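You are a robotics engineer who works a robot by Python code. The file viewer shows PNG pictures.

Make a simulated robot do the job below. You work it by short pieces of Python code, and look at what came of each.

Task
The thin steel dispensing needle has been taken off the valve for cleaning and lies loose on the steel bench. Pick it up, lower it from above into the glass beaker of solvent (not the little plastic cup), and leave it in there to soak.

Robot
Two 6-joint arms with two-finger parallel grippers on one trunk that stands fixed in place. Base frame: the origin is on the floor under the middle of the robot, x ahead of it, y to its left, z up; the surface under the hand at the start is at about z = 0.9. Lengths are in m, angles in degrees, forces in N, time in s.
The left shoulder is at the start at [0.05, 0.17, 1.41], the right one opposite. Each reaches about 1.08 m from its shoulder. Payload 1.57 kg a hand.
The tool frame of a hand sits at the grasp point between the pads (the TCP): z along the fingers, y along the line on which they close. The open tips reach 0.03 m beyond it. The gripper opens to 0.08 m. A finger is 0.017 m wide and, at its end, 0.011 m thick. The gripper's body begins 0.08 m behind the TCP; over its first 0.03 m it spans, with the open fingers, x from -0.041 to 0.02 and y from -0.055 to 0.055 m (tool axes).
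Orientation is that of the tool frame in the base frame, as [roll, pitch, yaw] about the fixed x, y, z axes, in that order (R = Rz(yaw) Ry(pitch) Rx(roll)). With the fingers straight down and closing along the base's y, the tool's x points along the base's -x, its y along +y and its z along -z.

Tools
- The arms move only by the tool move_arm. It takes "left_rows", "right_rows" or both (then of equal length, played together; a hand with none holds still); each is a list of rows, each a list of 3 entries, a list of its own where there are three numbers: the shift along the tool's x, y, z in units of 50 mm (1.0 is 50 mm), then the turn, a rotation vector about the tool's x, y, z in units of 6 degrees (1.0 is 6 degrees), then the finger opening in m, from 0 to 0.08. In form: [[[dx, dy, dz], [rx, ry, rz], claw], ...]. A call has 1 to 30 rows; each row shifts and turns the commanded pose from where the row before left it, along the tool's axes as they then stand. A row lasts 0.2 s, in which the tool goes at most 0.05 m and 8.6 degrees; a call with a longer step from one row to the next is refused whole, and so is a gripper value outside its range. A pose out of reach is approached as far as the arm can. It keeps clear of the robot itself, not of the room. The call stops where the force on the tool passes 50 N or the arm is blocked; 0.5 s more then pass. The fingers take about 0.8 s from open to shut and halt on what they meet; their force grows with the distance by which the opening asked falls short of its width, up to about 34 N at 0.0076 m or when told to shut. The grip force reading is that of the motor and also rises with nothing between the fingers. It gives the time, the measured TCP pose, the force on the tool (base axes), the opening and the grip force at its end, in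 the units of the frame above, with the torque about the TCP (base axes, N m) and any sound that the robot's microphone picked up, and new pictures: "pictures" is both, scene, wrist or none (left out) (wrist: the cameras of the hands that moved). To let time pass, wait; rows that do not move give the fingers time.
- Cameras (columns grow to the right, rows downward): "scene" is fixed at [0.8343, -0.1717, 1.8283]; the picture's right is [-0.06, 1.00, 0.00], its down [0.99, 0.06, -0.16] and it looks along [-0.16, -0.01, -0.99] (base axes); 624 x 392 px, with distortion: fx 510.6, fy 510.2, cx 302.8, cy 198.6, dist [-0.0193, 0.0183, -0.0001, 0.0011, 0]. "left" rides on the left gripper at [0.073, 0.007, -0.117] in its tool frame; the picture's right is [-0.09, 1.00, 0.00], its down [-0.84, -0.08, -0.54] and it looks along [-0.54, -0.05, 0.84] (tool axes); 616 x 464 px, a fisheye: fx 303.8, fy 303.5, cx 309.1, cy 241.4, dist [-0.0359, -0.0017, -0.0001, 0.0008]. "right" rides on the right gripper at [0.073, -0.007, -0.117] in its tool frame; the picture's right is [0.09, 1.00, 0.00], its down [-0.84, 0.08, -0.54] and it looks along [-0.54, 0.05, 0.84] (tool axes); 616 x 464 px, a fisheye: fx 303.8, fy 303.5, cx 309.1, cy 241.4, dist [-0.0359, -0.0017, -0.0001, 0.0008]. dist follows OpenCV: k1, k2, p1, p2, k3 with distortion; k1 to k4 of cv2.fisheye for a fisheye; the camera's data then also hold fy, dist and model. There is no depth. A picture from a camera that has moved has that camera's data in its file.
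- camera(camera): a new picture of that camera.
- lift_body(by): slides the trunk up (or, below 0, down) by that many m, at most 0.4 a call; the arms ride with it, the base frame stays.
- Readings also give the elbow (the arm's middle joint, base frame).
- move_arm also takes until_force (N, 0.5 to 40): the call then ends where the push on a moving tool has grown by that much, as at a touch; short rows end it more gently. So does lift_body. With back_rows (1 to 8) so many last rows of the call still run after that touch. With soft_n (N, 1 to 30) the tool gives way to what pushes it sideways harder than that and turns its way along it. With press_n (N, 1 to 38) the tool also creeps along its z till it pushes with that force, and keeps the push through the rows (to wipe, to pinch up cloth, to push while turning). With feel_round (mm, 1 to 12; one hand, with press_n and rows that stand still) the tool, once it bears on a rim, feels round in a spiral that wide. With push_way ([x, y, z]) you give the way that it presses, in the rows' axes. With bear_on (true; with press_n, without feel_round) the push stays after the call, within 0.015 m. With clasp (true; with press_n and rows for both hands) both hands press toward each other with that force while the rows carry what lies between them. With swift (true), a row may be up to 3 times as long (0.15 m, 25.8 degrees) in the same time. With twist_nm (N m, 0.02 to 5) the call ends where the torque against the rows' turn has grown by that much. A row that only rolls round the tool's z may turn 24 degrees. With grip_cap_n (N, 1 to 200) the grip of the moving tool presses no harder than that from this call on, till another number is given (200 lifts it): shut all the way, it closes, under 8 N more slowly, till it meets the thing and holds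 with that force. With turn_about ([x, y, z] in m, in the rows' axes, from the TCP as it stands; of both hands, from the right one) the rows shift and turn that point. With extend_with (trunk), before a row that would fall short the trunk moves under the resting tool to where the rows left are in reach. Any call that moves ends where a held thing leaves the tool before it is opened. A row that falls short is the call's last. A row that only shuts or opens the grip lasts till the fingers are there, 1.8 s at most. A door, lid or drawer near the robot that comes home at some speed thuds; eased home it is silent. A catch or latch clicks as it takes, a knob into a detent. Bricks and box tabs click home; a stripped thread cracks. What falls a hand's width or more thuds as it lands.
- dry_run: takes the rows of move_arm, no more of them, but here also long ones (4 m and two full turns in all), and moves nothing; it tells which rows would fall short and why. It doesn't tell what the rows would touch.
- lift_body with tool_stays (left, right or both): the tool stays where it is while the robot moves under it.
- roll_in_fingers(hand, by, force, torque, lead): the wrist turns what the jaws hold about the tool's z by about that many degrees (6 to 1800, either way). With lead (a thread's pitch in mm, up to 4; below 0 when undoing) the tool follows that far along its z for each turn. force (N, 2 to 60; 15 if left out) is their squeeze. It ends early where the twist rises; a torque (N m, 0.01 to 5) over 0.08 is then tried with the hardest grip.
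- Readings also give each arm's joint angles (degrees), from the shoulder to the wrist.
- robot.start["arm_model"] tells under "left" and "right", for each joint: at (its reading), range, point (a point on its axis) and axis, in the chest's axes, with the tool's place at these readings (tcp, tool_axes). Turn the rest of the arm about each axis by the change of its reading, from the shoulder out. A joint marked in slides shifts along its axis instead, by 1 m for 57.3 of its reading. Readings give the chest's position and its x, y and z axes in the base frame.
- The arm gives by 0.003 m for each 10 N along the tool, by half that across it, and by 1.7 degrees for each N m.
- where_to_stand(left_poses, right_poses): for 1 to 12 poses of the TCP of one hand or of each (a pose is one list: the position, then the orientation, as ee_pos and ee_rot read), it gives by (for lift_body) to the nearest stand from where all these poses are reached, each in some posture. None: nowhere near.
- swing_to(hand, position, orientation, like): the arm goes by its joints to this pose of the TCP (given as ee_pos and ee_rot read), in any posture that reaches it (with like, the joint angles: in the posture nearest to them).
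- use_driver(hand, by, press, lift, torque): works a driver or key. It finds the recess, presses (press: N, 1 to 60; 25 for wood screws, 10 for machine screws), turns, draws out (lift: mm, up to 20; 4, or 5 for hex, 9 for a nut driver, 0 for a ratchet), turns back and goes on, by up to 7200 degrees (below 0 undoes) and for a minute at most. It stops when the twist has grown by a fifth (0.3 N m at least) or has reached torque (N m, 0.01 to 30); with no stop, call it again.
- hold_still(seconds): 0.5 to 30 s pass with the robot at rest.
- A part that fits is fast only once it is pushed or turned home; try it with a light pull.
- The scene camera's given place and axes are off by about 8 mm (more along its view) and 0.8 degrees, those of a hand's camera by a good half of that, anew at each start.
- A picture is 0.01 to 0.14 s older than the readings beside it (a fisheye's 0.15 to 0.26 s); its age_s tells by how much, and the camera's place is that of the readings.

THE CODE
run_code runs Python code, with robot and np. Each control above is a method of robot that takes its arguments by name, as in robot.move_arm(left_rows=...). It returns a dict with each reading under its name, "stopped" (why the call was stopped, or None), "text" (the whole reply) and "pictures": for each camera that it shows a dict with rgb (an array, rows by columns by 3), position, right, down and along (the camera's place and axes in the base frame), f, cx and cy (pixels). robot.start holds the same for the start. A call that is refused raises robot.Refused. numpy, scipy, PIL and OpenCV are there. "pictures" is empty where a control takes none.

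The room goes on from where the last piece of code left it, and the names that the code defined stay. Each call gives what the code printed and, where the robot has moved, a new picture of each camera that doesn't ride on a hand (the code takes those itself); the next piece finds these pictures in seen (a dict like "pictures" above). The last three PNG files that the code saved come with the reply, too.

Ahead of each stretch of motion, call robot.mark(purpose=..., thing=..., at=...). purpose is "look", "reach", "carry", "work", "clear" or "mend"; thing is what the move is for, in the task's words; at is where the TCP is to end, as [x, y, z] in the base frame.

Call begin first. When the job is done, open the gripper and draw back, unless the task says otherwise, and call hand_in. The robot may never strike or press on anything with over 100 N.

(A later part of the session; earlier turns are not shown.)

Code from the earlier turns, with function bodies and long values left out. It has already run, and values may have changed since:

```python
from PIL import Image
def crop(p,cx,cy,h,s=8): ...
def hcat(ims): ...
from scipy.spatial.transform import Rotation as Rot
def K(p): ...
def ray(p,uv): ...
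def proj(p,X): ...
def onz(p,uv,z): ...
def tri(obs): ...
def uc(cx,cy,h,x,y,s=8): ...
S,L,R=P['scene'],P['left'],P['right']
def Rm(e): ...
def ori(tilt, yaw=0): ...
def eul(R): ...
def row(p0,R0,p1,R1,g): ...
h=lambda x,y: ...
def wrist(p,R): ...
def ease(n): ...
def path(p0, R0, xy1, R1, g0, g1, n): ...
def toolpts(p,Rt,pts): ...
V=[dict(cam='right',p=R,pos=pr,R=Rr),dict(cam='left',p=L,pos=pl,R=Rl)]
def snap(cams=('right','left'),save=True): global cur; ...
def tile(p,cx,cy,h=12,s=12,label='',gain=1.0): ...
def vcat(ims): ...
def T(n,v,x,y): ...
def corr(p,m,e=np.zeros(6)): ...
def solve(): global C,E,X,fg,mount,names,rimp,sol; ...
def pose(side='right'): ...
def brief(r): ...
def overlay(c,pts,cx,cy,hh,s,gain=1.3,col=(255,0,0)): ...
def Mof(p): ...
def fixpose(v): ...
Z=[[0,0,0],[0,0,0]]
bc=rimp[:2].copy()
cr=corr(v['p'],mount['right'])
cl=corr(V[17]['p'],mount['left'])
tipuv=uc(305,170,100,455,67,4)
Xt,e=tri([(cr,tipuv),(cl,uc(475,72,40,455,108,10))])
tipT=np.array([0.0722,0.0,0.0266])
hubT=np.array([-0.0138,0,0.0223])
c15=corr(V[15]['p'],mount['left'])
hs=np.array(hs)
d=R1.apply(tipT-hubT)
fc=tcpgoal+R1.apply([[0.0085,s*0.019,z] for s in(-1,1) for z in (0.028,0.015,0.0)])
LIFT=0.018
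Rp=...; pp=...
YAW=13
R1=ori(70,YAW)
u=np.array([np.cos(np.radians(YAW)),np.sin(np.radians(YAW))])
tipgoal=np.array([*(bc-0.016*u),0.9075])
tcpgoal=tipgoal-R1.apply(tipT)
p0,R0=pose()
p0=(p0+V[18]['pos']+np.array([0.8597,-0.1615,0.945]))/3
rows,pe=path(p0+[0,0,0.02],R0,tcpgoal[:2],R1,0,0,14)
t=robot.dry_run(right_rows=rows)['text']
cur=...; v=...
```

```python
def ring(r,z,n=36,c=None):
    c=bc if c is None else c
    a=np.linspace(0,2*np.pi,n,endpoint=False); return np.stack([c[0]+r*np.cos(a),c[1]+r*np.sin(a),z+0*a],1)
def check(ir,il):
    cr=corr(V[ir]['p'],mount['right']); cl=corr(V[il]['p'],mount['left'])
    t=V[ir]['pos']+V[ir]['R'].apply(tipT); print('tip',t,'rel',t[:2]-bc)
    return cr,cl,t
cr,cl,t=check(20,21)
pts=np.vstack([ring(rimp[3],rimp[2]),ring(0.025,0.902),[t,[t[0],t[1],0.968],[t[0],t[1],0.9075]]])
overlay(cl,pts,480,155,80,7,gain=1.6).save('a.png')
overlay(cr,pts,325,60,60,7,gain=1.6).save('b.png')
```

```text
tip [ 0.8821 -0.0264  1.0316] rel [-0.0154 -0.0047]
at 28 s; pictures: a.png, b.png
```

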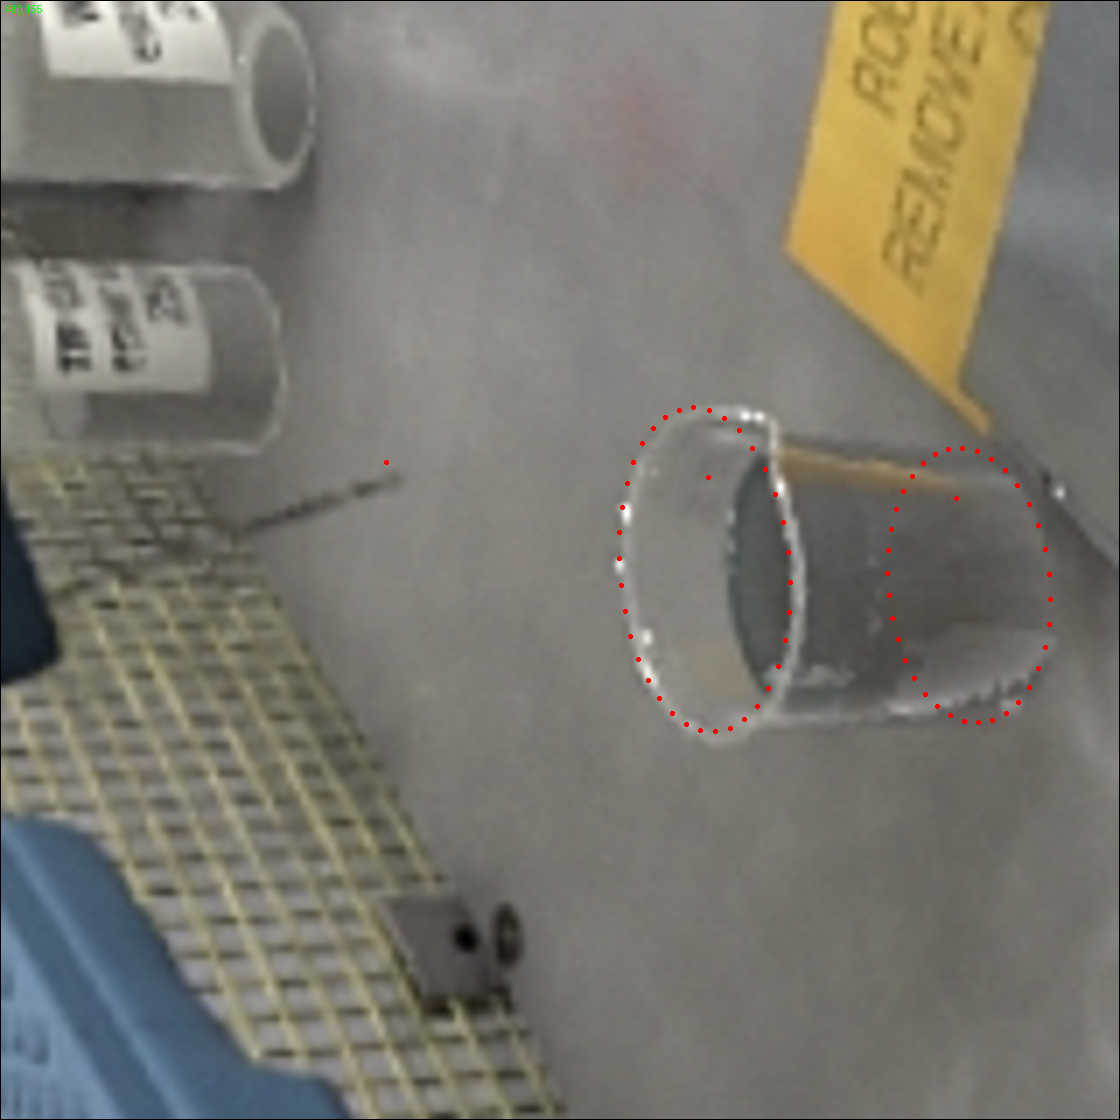

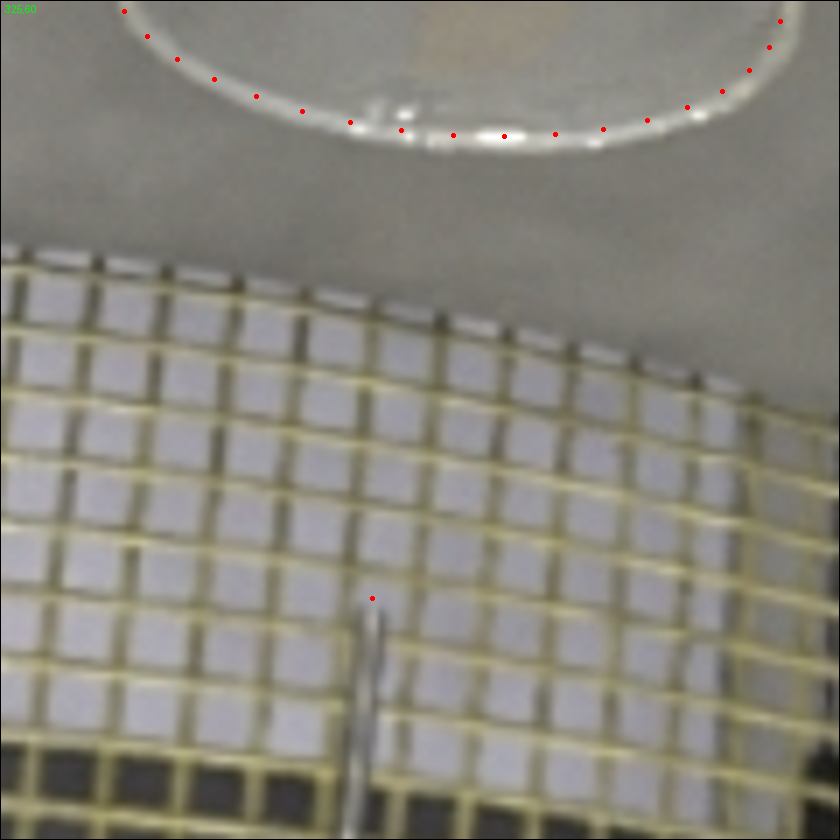

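```python
robot.mark(purpose='carry',thing='dispensing needle',at=[float(x) for x in tcpgoal])
cur=robot.lift_body(by=-0.112); brief(cur)
cur=robot.hold_still(seconds=0.5); brief(cur)
o=snap(save=False)
for v in V: fixpose(v)
cr,cl,t=check(len(V)-2,len(V)-1)
pts=np.vstack([ring(rimp[3],rimp[2],18),ring(0.025,0.902,18),[t,[t[0],t[1],0.904]]])
uv=proj(cl,[*bc,0.96])[0].astype(int)
overlay(cl,pts,int(uv[0]),int(uv[1]),70,7,gain=1.6).save('a.png')
overlay(cr,pts,312,165,115,4,gain=1.6).save('b.png')
Image.fromarray(o['left']['rgb']).resize((1232,928),Image.LANCZOS).save('c.png')
```

```text
{'t': 29.6, 'stopped': None, 'right_ee_pos': [0.8825, -0.0244, 0.9972], 'right_ee_rot': [179.9, 70.0, -167.0], 'right_wrist_force': [1.1, -1.1, 0.3], 'right_grip_width': 0.0093, 'right_gripper_force': 18.7, 'left_ee_pos': [0.8258, 0.1521, 1.0721], 'left_wrist_force': [0.0, 0.1, -0.1]}
{'t': 30.1, 'stopped': None, 'right_ee_pos': [0.8821, -0.0257, 0.9996], 'right_ee_rot': [180.0, 70.0, -166.9], 'right_wrist_force': [0.1, -0.1, -0.1], 'right_grip_width': 0.0093, 'right_gripper_force': 18.5, 'left_ee_pos': [0.8258, 0.1512, 1.074], 'left_wrist_force': [-0.3, 0.0, 0.4]}
view 22 right
view 23 left
tip [ 0.883  -0.0247  0.9205] rel [-0.0144 -0.003 ]
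at 30 s; pictures: scene, a.png, b.png, c.png
```

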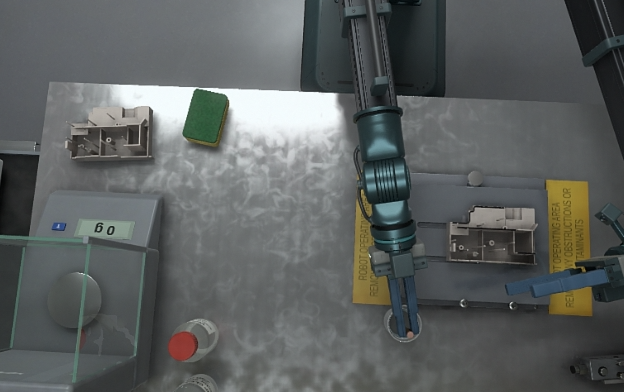

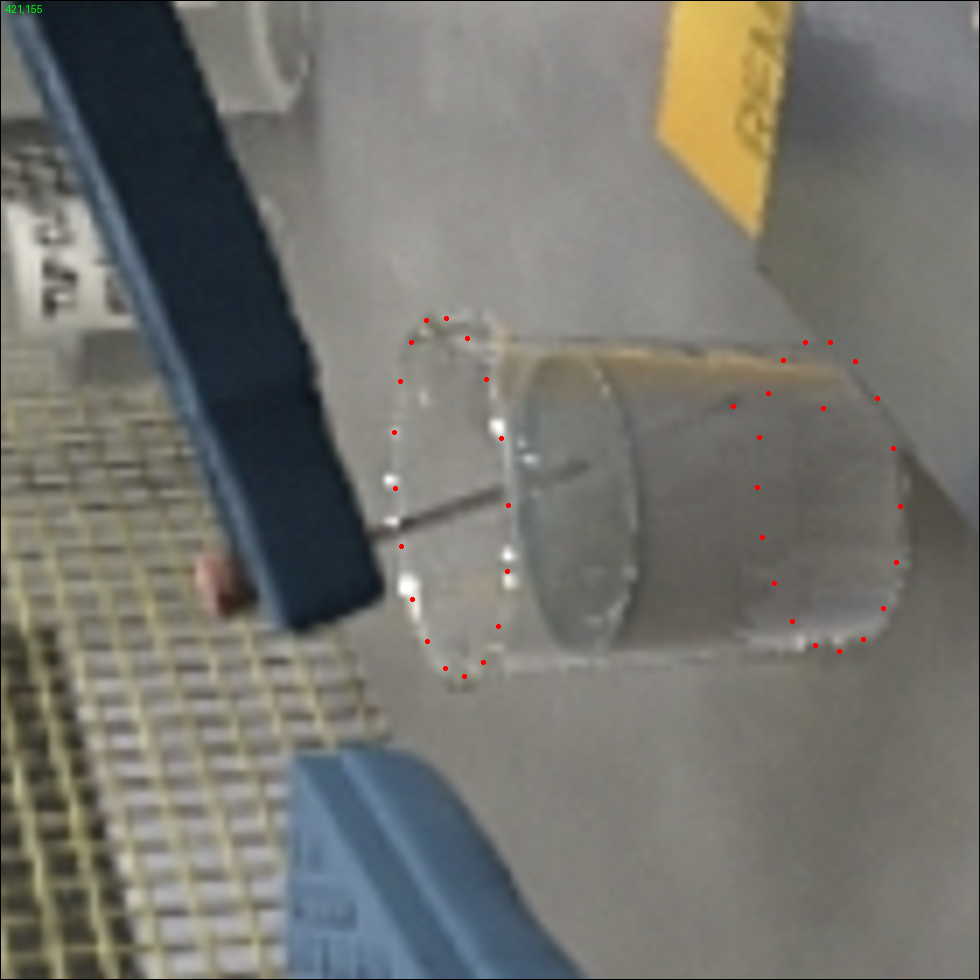

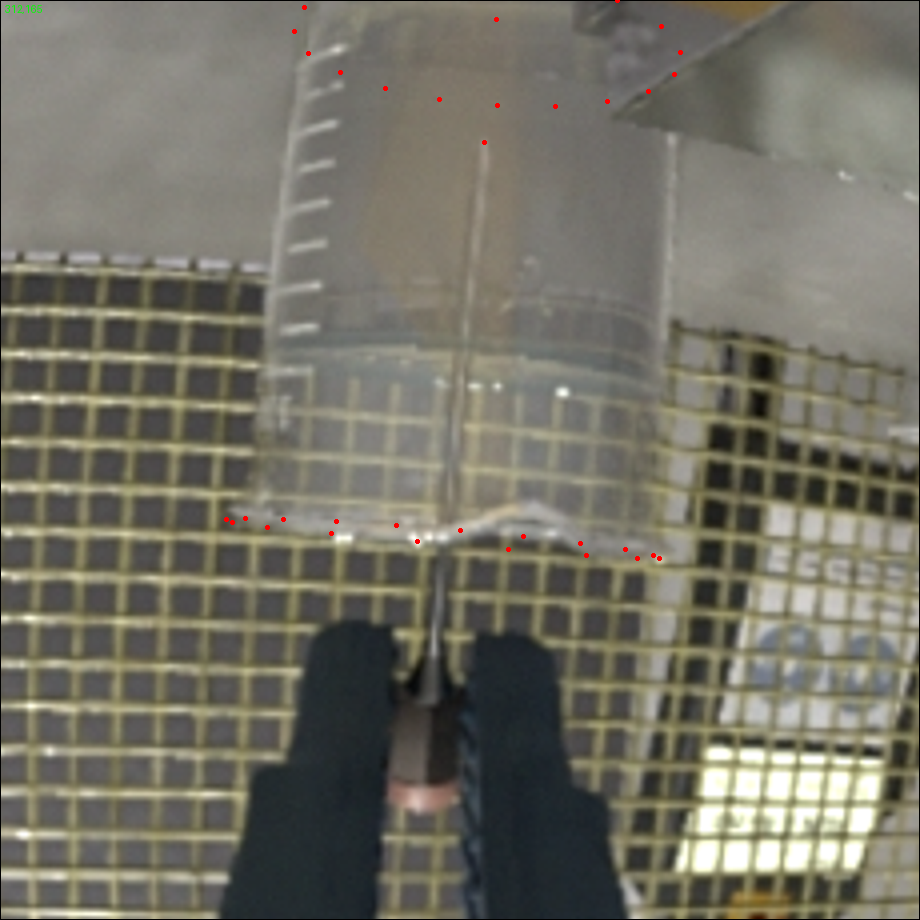

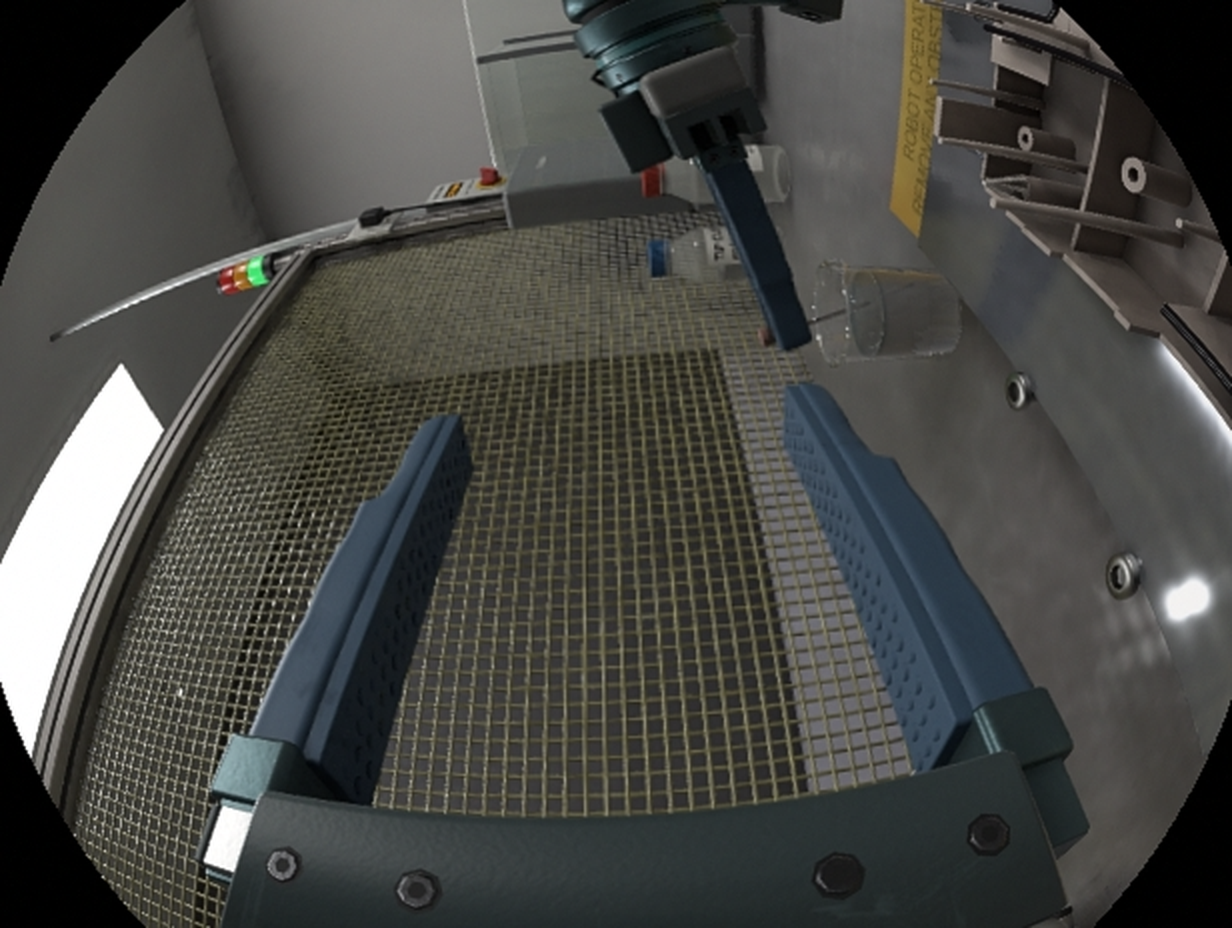

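```python
robot.mark(purpose='carry',thing='dispensing needle',at=[0.8823,-0.025,0.9848])
cur=robot.lift_body(by=-0.0138,until_force=3); brief(cur)
if cur['right_ee_pos'][2]<0.989 and np.linalg.norm(cur['right_wrist_force'])<3:
    robot.mark(purpose='clear',thing='dispensing needle',at=[0.8823,-0.025,0.9848])
    cur=robot.move_arm(right_rows=[Z+[0.017]]*3); print(cur['text'])
o=snap(save=False)
for v in V: fixpose(v)
cr,cl,t=check(len(V)-2,len(V)-1)
pts=np.vstack([ring(rimp[3],rimp[2],12),ring(0.025,0.902,12)])
uv=proj(cl,[*bc,0.96])[0].astype(int)
overlay(cl,pts,int(uv[0]),int(uv[1]),70,7,gain=1.6).save('a.png')
overlay(cr,pts,312,165,115,4,gain=1.6).save('b.png')
```

```text
{'t': 31.8, 'stopped': None, 'right_ee_pos': [0.8818, -0.0254, 0.9849], 'right_ee_rot': [-179.9, 70.0, -166.9], 'right_wrist_force': [-0.3, -0.2, -0.1], 'right_grip_width': 0.0093, 'right_gripper_force': 18.7, 'left_ee_pos': [0.8242, 0.1529, 1.0597], 'left_wrist_force': [0.1, -1.2, 0.5]}
t: 32.9
left_ee_pos: [0.8243, 0.1529, 1.0597]
left_ee_rot: [-89.8, -0.1, -164.9]
left_wrist_force: [0.2, 0.8, 0.4]
left_mean force: [-0.15, 0.0, 0.01]
left_wrist_torque: [0.02, -0.04, 0.0]
left_grip_width: 0.0801
left_gripper_force: 0.0
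left_joint angles: [15.2, 0.0, 8.4, 11.2, 90.1, -90.0, 0.0]
left_elbow: [0.6676, 0.3398, 1.0607]
right_ee_pos: [0.8818, -0.025, 0.9848]
right_ee_rot: [-179.9, 70.0, -166.9]
right_wrist_force: [-0.4, -0.2, 0.1]
right_mean force: [-0.17, 0.09, 0.0]
right_wrist_torque: [0.03, -0.02, 0.01]
right_grip_width: 0.0171
right_gripper_force: 0.0
right_joint angles: [-8.9, 0.0, 6.1, 7.4, 11.2, -20.3, -12.0]
right_elbow: [0.5815, -0.0841, 1.0601]
right joints allow a turn about the tool's z of: [180.0, -160.0]
trunk travel left (down, up): [-0.567, 0.403]
chest position: [0.0026, 0.0008, 1.0603]
chest axes: [[1.0, 0.0, -0.0016], [0.0, 1.0, -0.0004], [0.0016, 0.0004, 1.0]]
view 24 right
view 25 left
tip [ 0.882  -0.025   0.9067] rel [-0.0154 -0.0033]
at 33 s; pictures: scene, a.png, b.png
```

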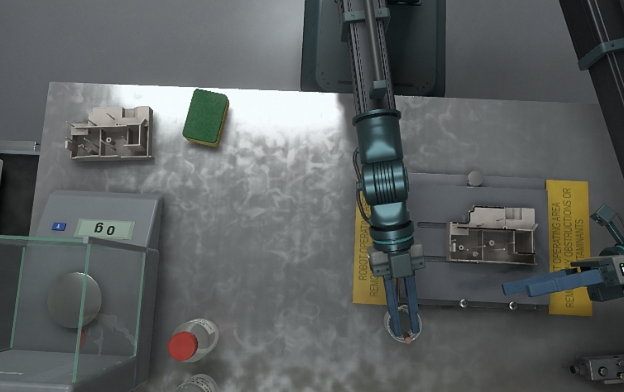

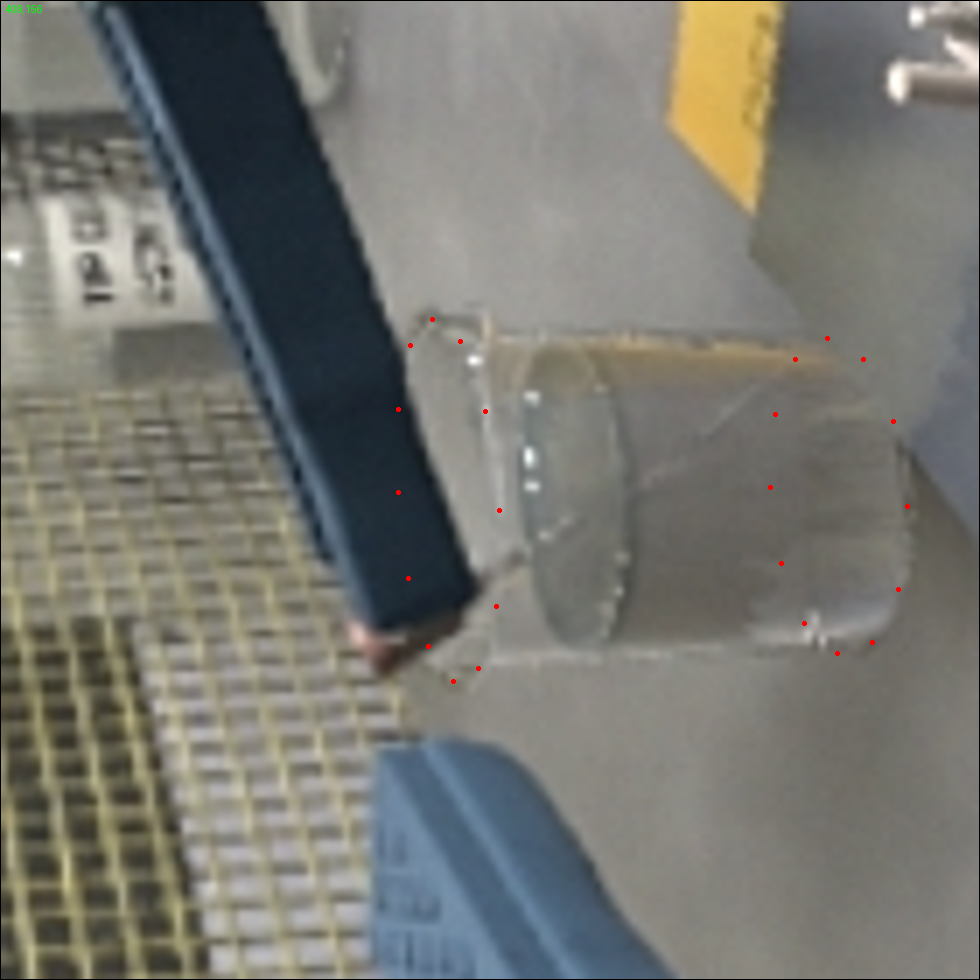

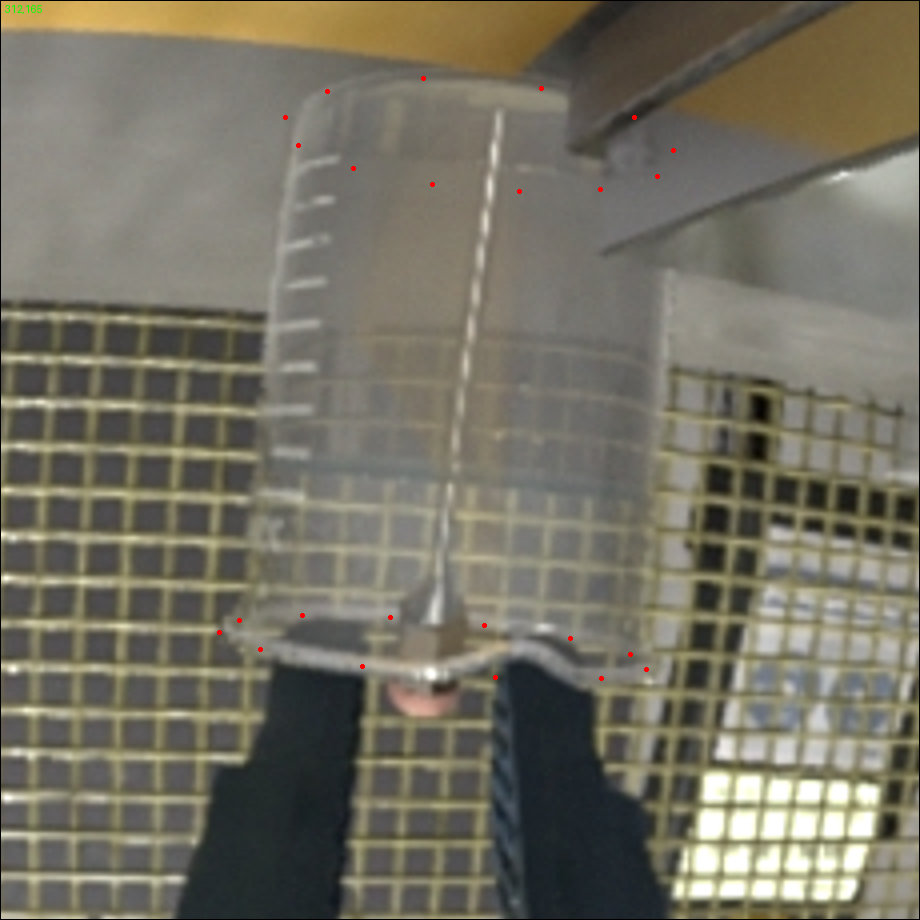

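```python
p0,R0=pose(); end=p0+np.array([*(-0.09*u),0.11])
robot.mark(purpose='clear',thing='dispensing needle',at=[float(x) for x in end])
cur=robot.lift_body(by=0.11); brief(cur)
p0,R0=pose()
rows,pe=path(p0,R0,end[:2],R0,0.017,0.08,5)
cur=robot.move_arm(right_rows=rows); print(cur['text'])
o=snap(('right','left','scene'),save=False)
cl=corr(o['left'],mount['left']); uv=proj(cl,[*bc,0.945])[0].astype(int)
overlay(cl,pts,int(uv[0]),int(uv[1]),55,8,gain=1.6).save('a.png')
hcat([tile(S,403,324,35,8,gain=1.3),tile(o['scene'],403,324,35,8,gain=1.3)]).save('b.png')
```

```text
{'t': 34.5, 'stopped': None, 'right_ee_pos': [0.882, -0.0245, 1.0958], 'right_ee_rot': [-179.8, 69.9, -166.8], 'right_wrist_force': [-0.8, 0.4, -0.2], 'right_grip_width': 0.0171, 'right_gripper_force': 0.0, 'left_ee_pos': [0.8253, 0.1521, 1.1709], 'left_wrist_force': [-0.1, 0.0, -0.6]}
t: 36.1
left_ee_pos: [0.8248, 0.1513, 1.1701]
left_ee_rot: [-89.8, -0.1, -164.9]
left_wrist_force: [-0.1, -0.7, 0.2]
left_wrist_torque: [0.0, -0.02, 0.0]
left_grip_width: 0.0801
left_gripper_force: 0.0
left_joint angles: [15.1, 0.0, 8.4, 11.2, 90.1, -90.0, 0.0]
left_elbow: [0.6698, 0.3363, 1.1726]
right_ee_pos: [0.793, -0.0467, 1.0949]
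right_ee_rot: [-179.7, 69.9, -166.6]
right_wrist_force: [-0.3, -0.3, 0.1]
right_wrist_torque: [-0.02, -0.01, 0.01]
right_grip_width: 0.0798
right_gripper_force: 0.0
right_joint angles: [-8.0, 0.0, 3.5, 4.8, 13.4, -20.6, -14.4]
right_elbow: [0.4927, -0.107, 1.1725]
right joints allow a turn about the tool's z of: [180.0, -160.0]
trunk travel left (down, up): [-0.677, 0.293]
chest position: [0.0019, -0.0002, 1.171]
chest axes: [[1.0, 0.0, -0.0015], [0.0, 1.0, -0.0004], [0.0015, 0.0004, 1.0]]
view 26 right
view 27 left
at 36 s; pictures: scene, a.png, b.png
```

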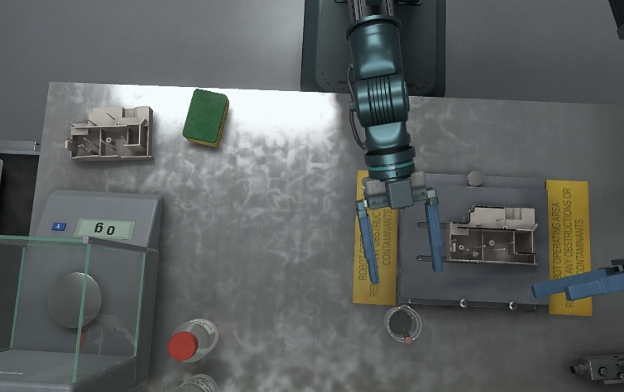

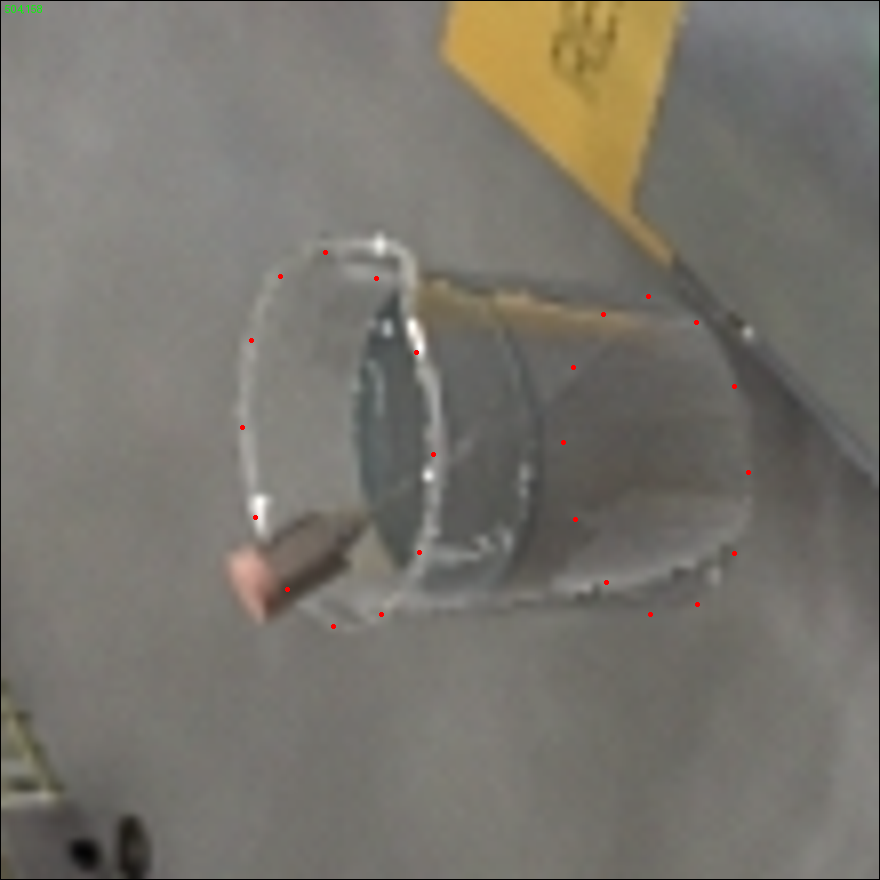

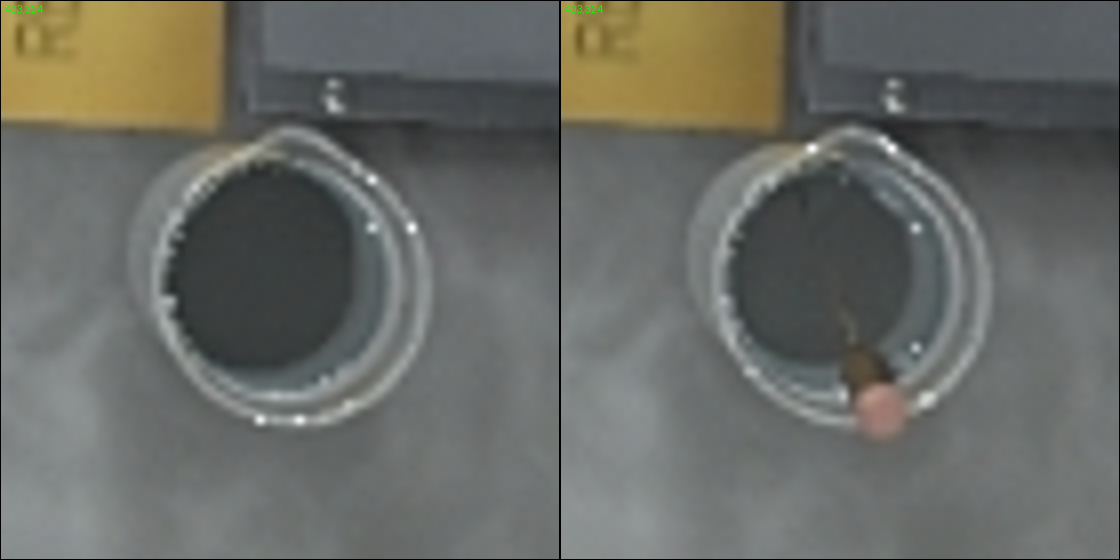

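Request:
hand_in()

```text
Handed in.
```

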